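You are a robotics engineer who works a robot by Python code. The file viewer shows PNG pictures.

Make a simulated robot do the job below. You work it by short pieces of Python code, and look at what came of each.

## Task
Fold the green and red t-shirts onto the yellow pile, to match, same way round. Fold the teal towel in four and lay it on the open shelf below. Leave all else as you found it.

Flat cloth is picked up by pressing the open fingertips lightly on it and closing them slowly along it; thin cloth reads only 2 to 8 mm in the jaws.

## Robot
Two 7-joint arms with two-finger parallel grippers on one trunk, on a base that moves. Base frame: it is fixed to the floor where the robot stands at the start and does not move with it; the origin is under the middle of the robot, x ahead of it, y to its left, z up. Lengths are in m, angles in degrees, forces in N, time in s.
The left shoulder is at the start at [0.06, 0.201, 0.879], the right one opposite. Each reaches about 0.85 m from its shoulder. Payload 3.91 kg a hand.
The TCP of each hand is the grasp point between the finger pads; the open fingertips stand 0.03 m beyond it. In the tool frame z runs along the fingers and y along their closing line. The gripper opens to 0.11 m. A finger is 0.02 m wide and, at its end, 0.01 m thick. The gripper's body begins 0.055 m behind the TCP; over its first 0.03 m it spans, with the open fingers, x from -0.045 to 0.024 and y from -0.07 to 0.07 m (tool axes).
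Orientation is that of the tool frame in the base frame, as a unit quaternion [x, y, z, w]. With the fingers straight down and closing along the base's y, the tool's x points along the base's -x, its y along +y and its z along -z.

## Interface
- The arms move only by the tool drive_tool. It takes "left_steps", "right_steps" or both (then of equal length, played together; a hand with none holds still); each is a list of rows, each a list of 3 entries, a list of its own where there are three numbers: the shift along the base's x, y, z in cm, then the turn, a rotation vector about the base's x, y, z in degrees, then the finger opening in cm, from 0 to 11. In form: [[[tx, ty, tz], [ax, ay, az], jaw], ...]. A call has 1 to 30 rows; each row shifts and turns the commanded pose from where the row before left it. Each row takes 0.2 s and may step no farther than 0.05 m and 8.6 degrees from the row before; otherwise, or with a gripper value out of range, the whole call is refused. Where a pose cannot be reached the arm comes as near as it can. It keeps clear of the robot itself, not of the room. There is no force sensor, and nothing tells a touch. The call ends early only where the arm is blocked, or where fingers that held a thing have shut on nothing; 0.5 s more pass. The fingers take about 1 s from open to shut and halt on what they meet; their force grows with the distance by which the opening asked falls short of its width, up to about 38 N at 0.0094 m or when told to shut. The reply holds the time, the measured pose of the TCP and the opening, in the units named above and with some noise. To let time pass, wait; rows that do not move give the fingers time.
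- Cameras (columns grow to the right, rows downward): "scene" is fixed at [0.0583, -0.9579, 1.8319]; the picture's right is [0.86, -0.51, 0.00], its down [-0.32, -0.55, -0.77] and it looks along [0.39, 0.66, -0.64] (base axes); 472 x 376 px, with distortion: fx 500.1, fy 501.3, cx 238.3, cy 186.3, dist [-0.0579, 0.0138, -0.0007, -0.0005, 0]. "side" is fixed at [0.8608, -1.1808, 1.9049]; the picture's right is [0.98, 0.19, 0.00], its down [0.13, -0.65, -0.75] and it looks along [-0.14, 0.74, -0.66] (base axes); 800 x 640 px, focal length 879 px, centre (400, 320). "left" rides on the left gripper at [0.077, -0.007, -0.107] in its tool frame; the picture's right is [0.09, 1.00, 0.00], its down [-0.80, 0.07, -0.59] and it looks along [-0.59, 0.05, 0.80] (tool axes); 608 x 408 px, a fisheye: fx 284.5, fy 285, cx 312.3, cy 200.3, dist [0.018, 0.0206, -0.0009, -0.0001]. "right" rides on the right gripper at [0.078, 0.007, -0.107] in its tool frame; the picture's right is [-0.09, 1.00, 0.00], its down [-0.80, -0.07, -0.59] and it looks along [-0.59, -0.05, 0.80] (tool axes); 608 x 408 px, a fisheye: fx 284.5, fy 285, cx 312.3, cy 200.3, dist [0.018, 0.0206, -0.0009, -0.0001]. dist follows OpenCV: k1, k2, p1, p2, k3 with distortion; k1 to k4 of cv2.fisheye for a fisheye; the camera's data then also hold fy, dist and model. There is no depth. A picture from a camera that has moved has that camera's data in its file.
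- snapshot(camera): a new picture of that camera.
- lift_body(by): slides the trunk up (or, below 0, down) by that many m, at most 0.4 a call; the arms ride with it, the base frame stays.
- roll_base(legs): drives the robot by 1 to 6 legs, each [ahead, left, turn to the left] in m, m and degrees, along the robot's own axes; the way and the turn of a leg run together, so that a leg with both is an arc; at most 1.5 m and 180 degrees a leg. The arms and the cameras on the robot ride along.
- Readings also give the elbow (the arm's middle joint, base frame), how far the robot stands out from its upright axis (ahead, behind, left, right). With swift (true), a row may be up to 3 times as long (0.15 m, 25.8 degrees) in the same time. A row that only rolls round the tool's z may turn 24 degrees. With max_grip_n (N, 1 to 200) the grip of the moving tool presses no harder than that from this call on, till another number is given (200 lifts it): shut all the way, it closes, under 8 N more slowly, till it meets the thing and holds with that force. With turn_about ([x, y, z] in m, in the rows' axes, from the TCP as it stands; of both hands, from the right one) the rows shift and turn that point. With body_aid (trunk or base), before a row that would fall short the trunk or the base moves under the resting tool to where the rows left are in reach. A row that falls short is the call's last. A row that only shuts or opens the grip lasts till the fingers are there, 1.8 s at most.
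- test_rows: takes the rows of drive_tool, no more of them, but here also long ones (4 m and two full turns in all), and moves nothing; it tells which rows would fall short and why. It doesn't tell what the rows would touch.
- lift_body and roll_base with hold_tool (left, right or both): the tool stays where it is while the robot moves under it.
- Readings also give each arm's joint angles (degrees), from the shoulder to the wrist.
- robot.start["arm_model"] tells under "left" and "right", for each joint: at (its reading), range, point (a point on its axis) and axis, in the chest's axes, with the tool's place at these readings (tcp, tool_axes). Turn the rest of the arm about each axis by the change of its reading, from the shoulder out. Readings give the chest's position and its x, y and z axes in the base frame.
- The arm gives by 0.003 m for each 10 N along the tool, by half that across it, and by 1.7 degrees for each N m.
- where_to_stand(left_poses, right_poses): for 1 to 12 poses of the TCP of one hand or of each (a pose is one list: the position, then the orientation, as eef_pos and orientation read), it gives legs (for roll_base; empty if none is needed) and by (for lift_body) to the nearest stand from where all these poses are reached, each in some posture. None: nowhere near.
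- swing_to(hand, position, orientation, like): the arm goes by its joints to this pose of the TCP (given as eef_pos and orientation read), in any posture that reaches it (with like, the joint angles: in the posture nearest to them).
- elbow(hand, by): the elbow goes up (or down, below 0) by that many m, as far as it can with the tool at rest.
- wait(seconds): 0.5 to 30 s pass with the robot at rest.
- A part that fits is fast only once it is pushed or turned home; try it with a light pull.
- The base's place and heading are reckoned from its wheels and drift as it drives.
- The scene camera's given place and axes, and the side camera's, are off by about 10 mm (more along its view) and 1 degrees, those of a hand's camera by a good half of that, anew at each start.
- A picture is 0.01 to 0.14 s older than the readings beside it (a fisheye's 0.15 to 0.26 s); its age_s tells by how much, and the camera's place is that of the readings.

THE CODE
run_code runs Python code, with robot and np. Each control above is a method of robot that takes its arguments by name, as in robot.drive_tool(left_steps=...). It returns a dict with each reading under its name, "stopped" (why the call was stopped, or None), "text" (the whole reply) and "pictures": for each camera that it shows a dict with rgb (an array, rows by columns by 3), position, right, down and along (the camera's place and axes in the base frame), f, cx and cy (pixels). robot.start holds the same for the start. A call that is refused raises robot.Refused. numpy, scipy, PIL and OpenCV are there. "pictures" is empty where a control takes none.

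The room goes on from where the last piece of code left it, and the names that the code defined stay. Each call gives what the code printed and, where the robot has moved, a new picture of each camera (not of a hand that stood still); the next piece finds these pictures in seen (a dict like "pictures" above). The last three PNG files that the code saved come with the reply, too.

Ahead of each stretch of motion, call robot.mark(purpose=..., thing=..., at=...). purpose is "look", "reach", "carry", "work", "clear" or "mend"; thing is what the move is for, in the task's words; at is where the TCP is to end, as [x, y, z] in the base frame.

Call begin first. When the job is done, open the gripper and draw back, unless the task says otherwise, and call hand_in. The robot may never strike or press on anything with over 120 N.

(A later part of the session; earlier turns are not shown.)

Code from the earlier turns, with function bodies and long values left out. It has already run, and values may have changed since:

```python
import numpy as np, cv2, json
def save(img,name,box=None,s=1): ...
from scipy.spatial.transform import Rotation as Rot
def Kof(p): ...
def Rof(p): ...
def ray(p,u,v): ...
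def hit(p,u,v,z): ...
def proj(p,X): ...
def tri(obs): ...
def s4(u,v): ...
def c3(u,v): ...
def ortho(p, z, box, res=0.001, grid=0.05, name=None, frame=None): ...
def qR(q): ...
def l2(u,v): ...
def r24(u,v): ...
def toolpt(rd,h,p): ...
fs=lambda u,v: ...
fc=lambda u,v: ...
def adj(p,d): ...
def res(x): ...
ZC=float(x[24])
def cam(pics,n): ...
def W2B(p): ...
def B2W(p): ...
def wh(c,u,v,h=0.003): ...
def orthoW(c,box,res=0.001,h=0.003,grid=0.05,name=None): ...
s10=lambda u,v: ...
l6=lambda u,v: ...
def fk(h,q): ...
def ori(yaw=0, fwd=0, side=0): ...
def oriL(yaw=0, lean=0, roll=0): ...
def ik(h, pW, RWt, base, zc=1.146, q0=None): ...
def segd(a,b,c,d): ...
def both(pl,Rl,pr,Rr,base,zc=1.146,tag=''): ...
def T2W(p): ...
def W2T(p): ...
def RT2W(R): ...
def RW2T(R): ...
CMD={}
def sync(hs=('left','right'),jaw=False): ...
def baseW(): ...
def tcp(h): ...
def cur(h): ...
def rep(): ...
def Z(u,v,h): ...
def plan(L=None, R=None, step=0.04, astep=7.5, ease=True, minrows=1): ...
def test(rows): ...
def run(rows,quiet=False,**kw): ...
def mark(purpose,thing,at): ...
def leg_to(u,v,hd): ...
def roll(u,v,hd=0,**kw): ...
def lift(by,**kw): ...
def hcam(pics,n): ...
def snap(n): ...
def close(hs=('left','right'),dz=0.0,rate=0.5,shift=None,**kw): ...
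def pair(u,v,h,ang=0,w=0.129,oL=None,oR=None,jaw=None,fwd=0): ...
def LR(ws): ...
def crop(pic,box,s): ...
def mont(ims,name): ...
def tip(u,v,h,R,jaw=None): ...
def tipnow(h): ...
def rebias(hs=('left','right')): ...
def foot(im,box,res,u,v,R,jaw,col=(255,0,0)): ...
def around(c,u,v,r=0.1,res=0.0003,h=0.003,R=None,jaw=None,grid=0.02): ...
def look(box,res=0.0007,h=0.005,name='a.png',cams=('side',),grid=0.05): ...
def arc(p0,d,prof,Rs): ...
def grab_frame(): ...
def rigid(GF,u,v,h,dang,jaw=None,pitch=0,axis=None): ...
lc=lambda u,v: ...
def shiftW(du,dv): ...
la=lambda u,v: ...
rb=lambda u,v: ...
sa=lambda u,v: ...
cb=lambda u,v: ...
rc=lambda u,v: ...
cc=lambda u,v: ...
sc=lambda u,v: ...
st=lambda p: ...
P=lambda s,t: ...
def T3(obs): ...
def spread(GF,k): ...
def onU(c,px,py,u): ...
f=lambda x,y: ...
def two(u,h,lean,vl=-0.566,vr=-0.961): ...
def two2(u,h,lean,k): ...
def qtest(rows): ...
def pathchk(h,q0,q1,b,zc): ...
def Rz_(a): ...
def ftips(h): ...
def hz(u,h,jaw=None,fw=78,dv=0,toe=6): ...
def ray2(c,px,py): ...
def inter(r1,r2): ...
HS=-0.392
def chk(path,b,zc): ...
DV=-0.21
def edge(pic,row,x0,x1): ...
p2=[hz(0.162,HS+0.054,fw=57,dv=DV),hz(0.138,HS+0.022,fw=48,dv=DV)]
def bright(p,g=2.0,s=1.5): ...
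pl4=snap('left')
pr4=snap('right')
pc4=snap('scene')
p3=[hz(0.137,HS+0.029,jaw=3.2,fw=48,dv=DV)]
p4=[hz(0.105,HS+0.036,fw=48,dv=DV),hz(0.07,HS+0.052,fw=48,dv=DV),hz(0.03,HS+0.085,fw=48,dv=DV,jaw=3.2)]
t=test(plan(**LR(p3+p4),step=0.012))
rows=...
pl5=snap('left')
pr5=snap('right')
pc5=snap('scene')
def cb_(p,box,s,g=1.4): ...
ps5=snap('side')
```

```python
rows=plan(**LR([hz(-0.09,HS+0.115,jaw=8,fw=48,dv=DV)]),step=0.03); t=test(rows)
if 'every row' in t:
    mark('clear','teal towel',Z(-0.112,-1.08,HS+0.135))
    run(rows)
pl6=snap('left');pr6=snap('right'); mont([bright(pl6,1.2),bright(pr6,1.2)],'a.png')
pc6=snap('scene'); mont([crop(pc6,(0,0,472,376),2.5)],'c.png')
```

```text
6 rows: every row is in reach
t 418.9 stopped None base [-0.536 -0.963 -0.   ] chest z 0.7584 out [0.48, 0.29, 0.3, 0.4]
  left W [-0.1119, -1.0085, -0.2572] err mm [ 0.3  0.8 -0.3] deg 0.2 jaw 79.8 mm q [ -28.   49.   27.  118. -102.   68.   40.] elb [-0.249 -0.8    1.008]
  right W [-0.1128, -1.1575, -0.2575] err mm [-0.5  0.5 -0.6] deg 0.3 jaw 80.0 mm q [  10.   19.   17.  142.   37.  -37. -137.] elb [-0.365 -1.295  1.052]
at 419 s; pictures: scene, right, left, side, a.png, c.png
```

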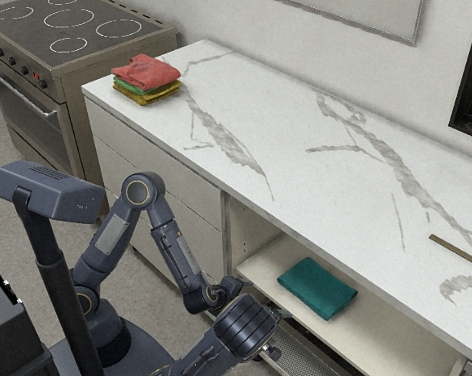

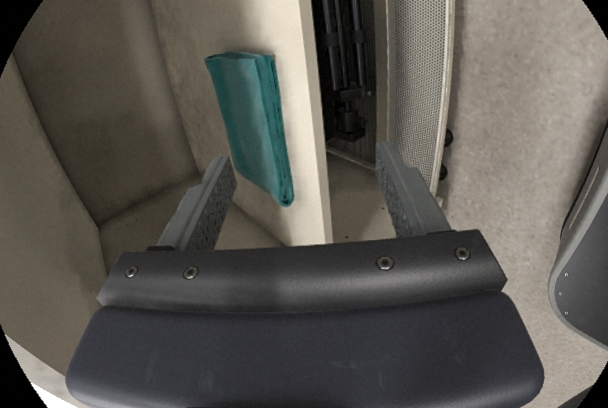

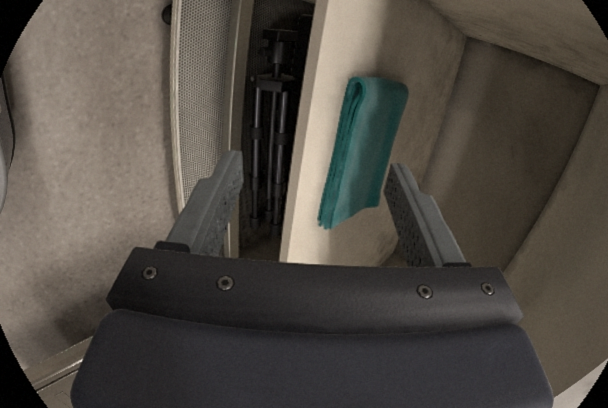

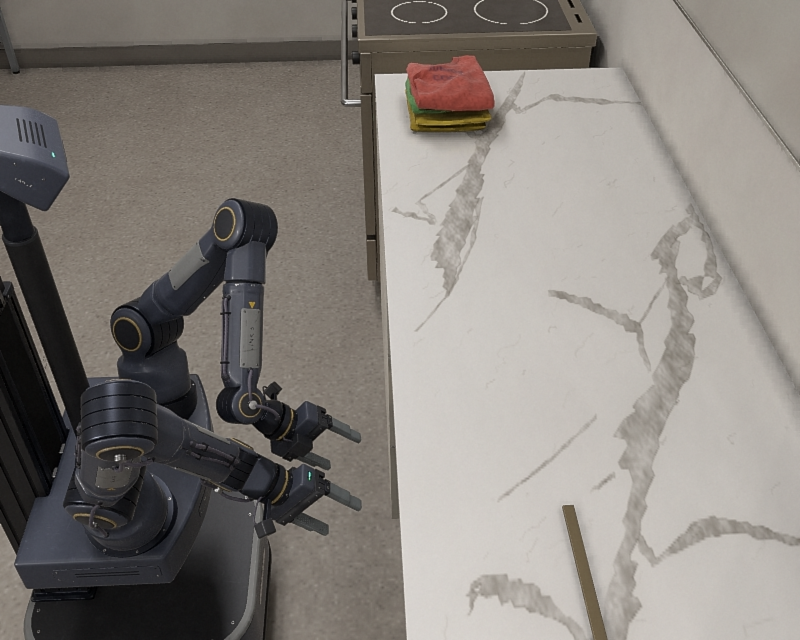

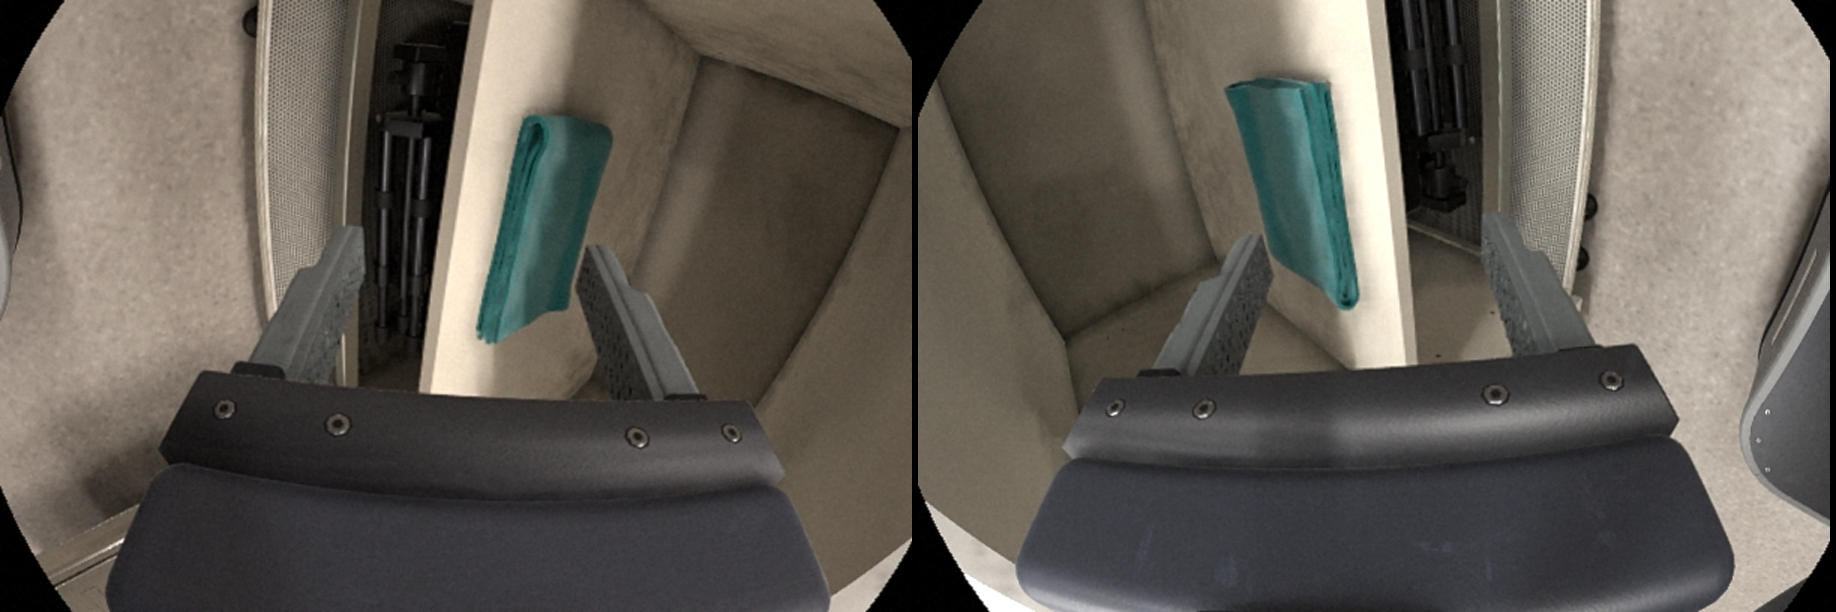

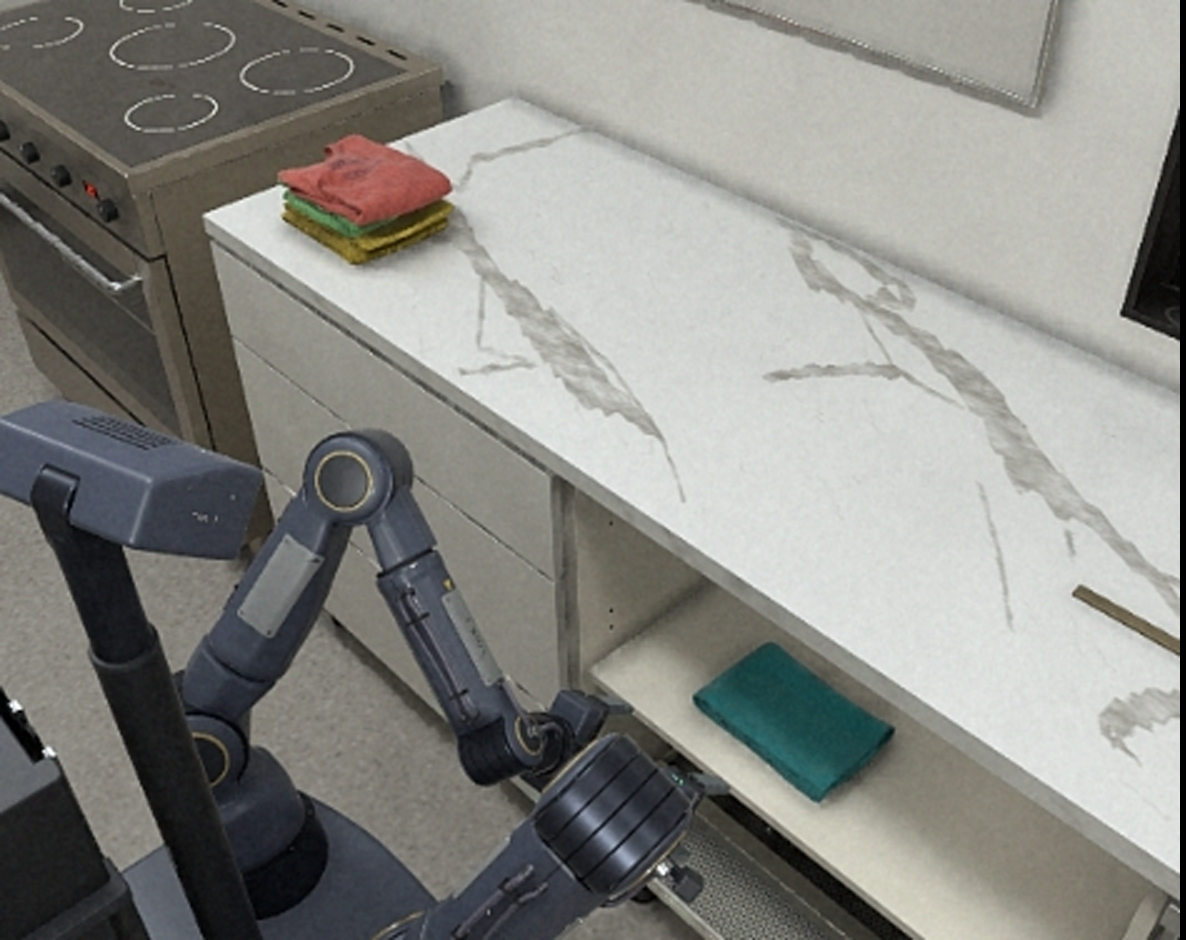

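```python
s0=robot.start['pictures']; ps6=snap('side')
mont([crop(s0['scene'],(0,0,472,376),1.9),crop(pc6,(0,0,472,376),1.9)],'a.png')
mont([np.asarray(s0['side']['rgb']),np.asarray(ps6['rgb'])],'c.png')
mont([crop(s0['side'],(385,40,515,150),6),crop(ps6,(385,40,515,150),6)],'b.png')
```

```text
at 419 s; pictures: a.png, c.png, b.png
```

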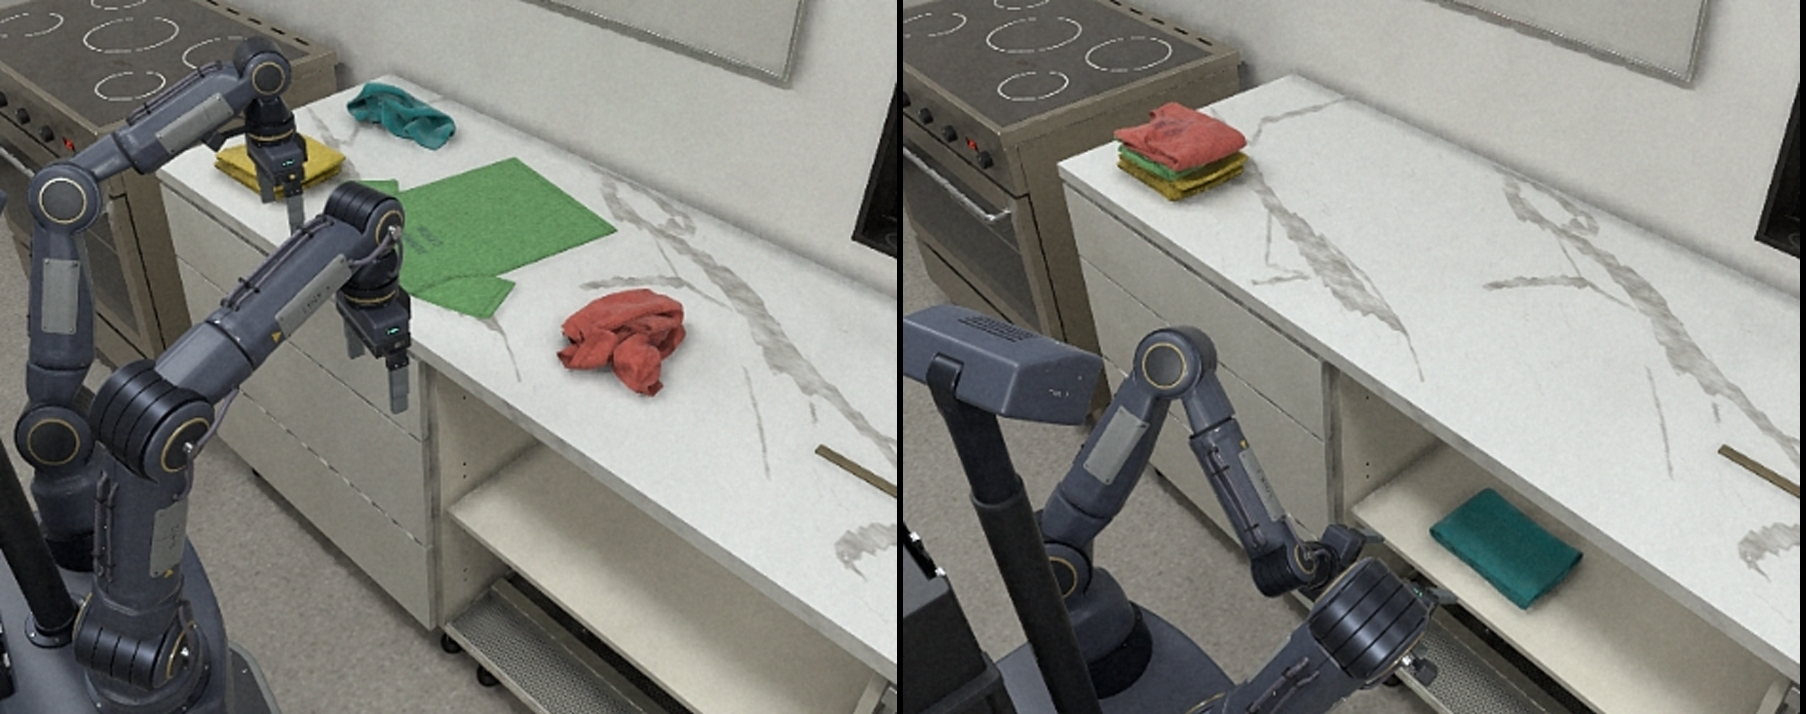

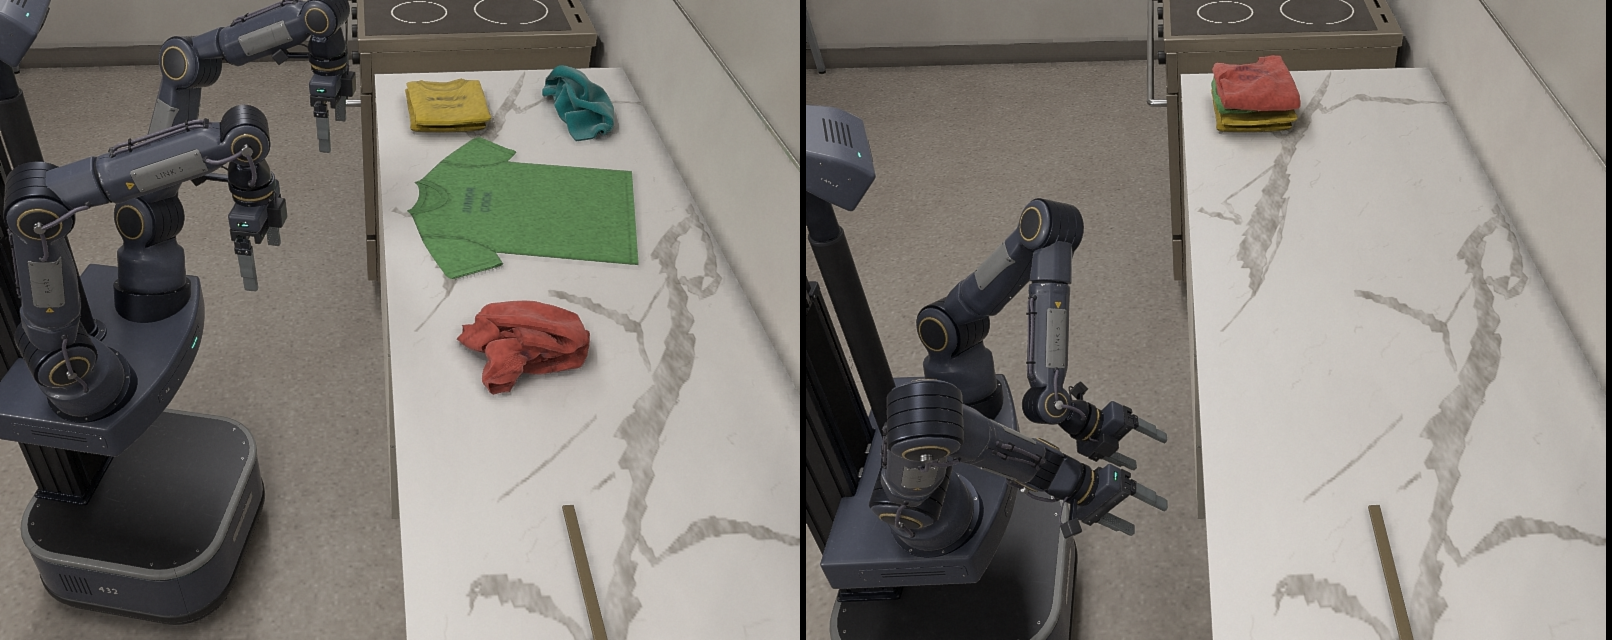

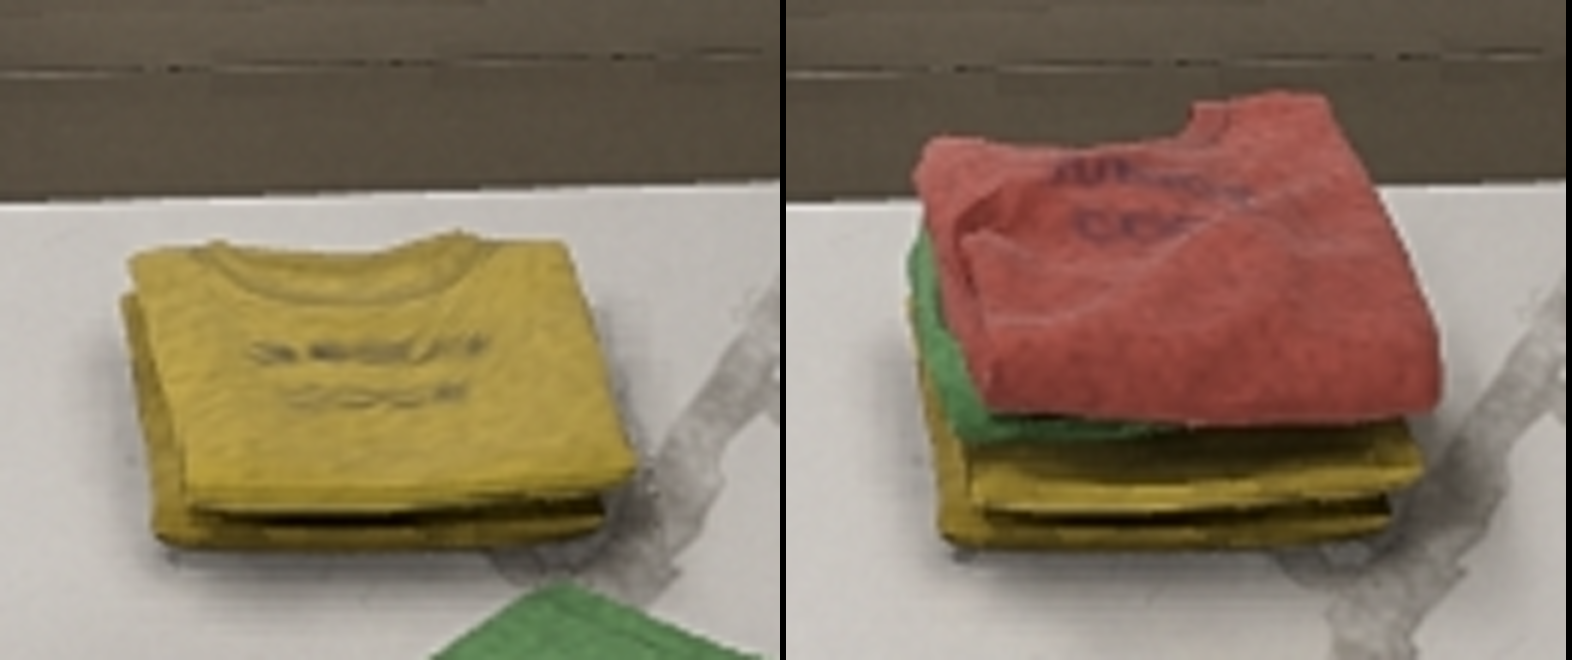

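Request:
hand_in()

```text
Handed in.
```

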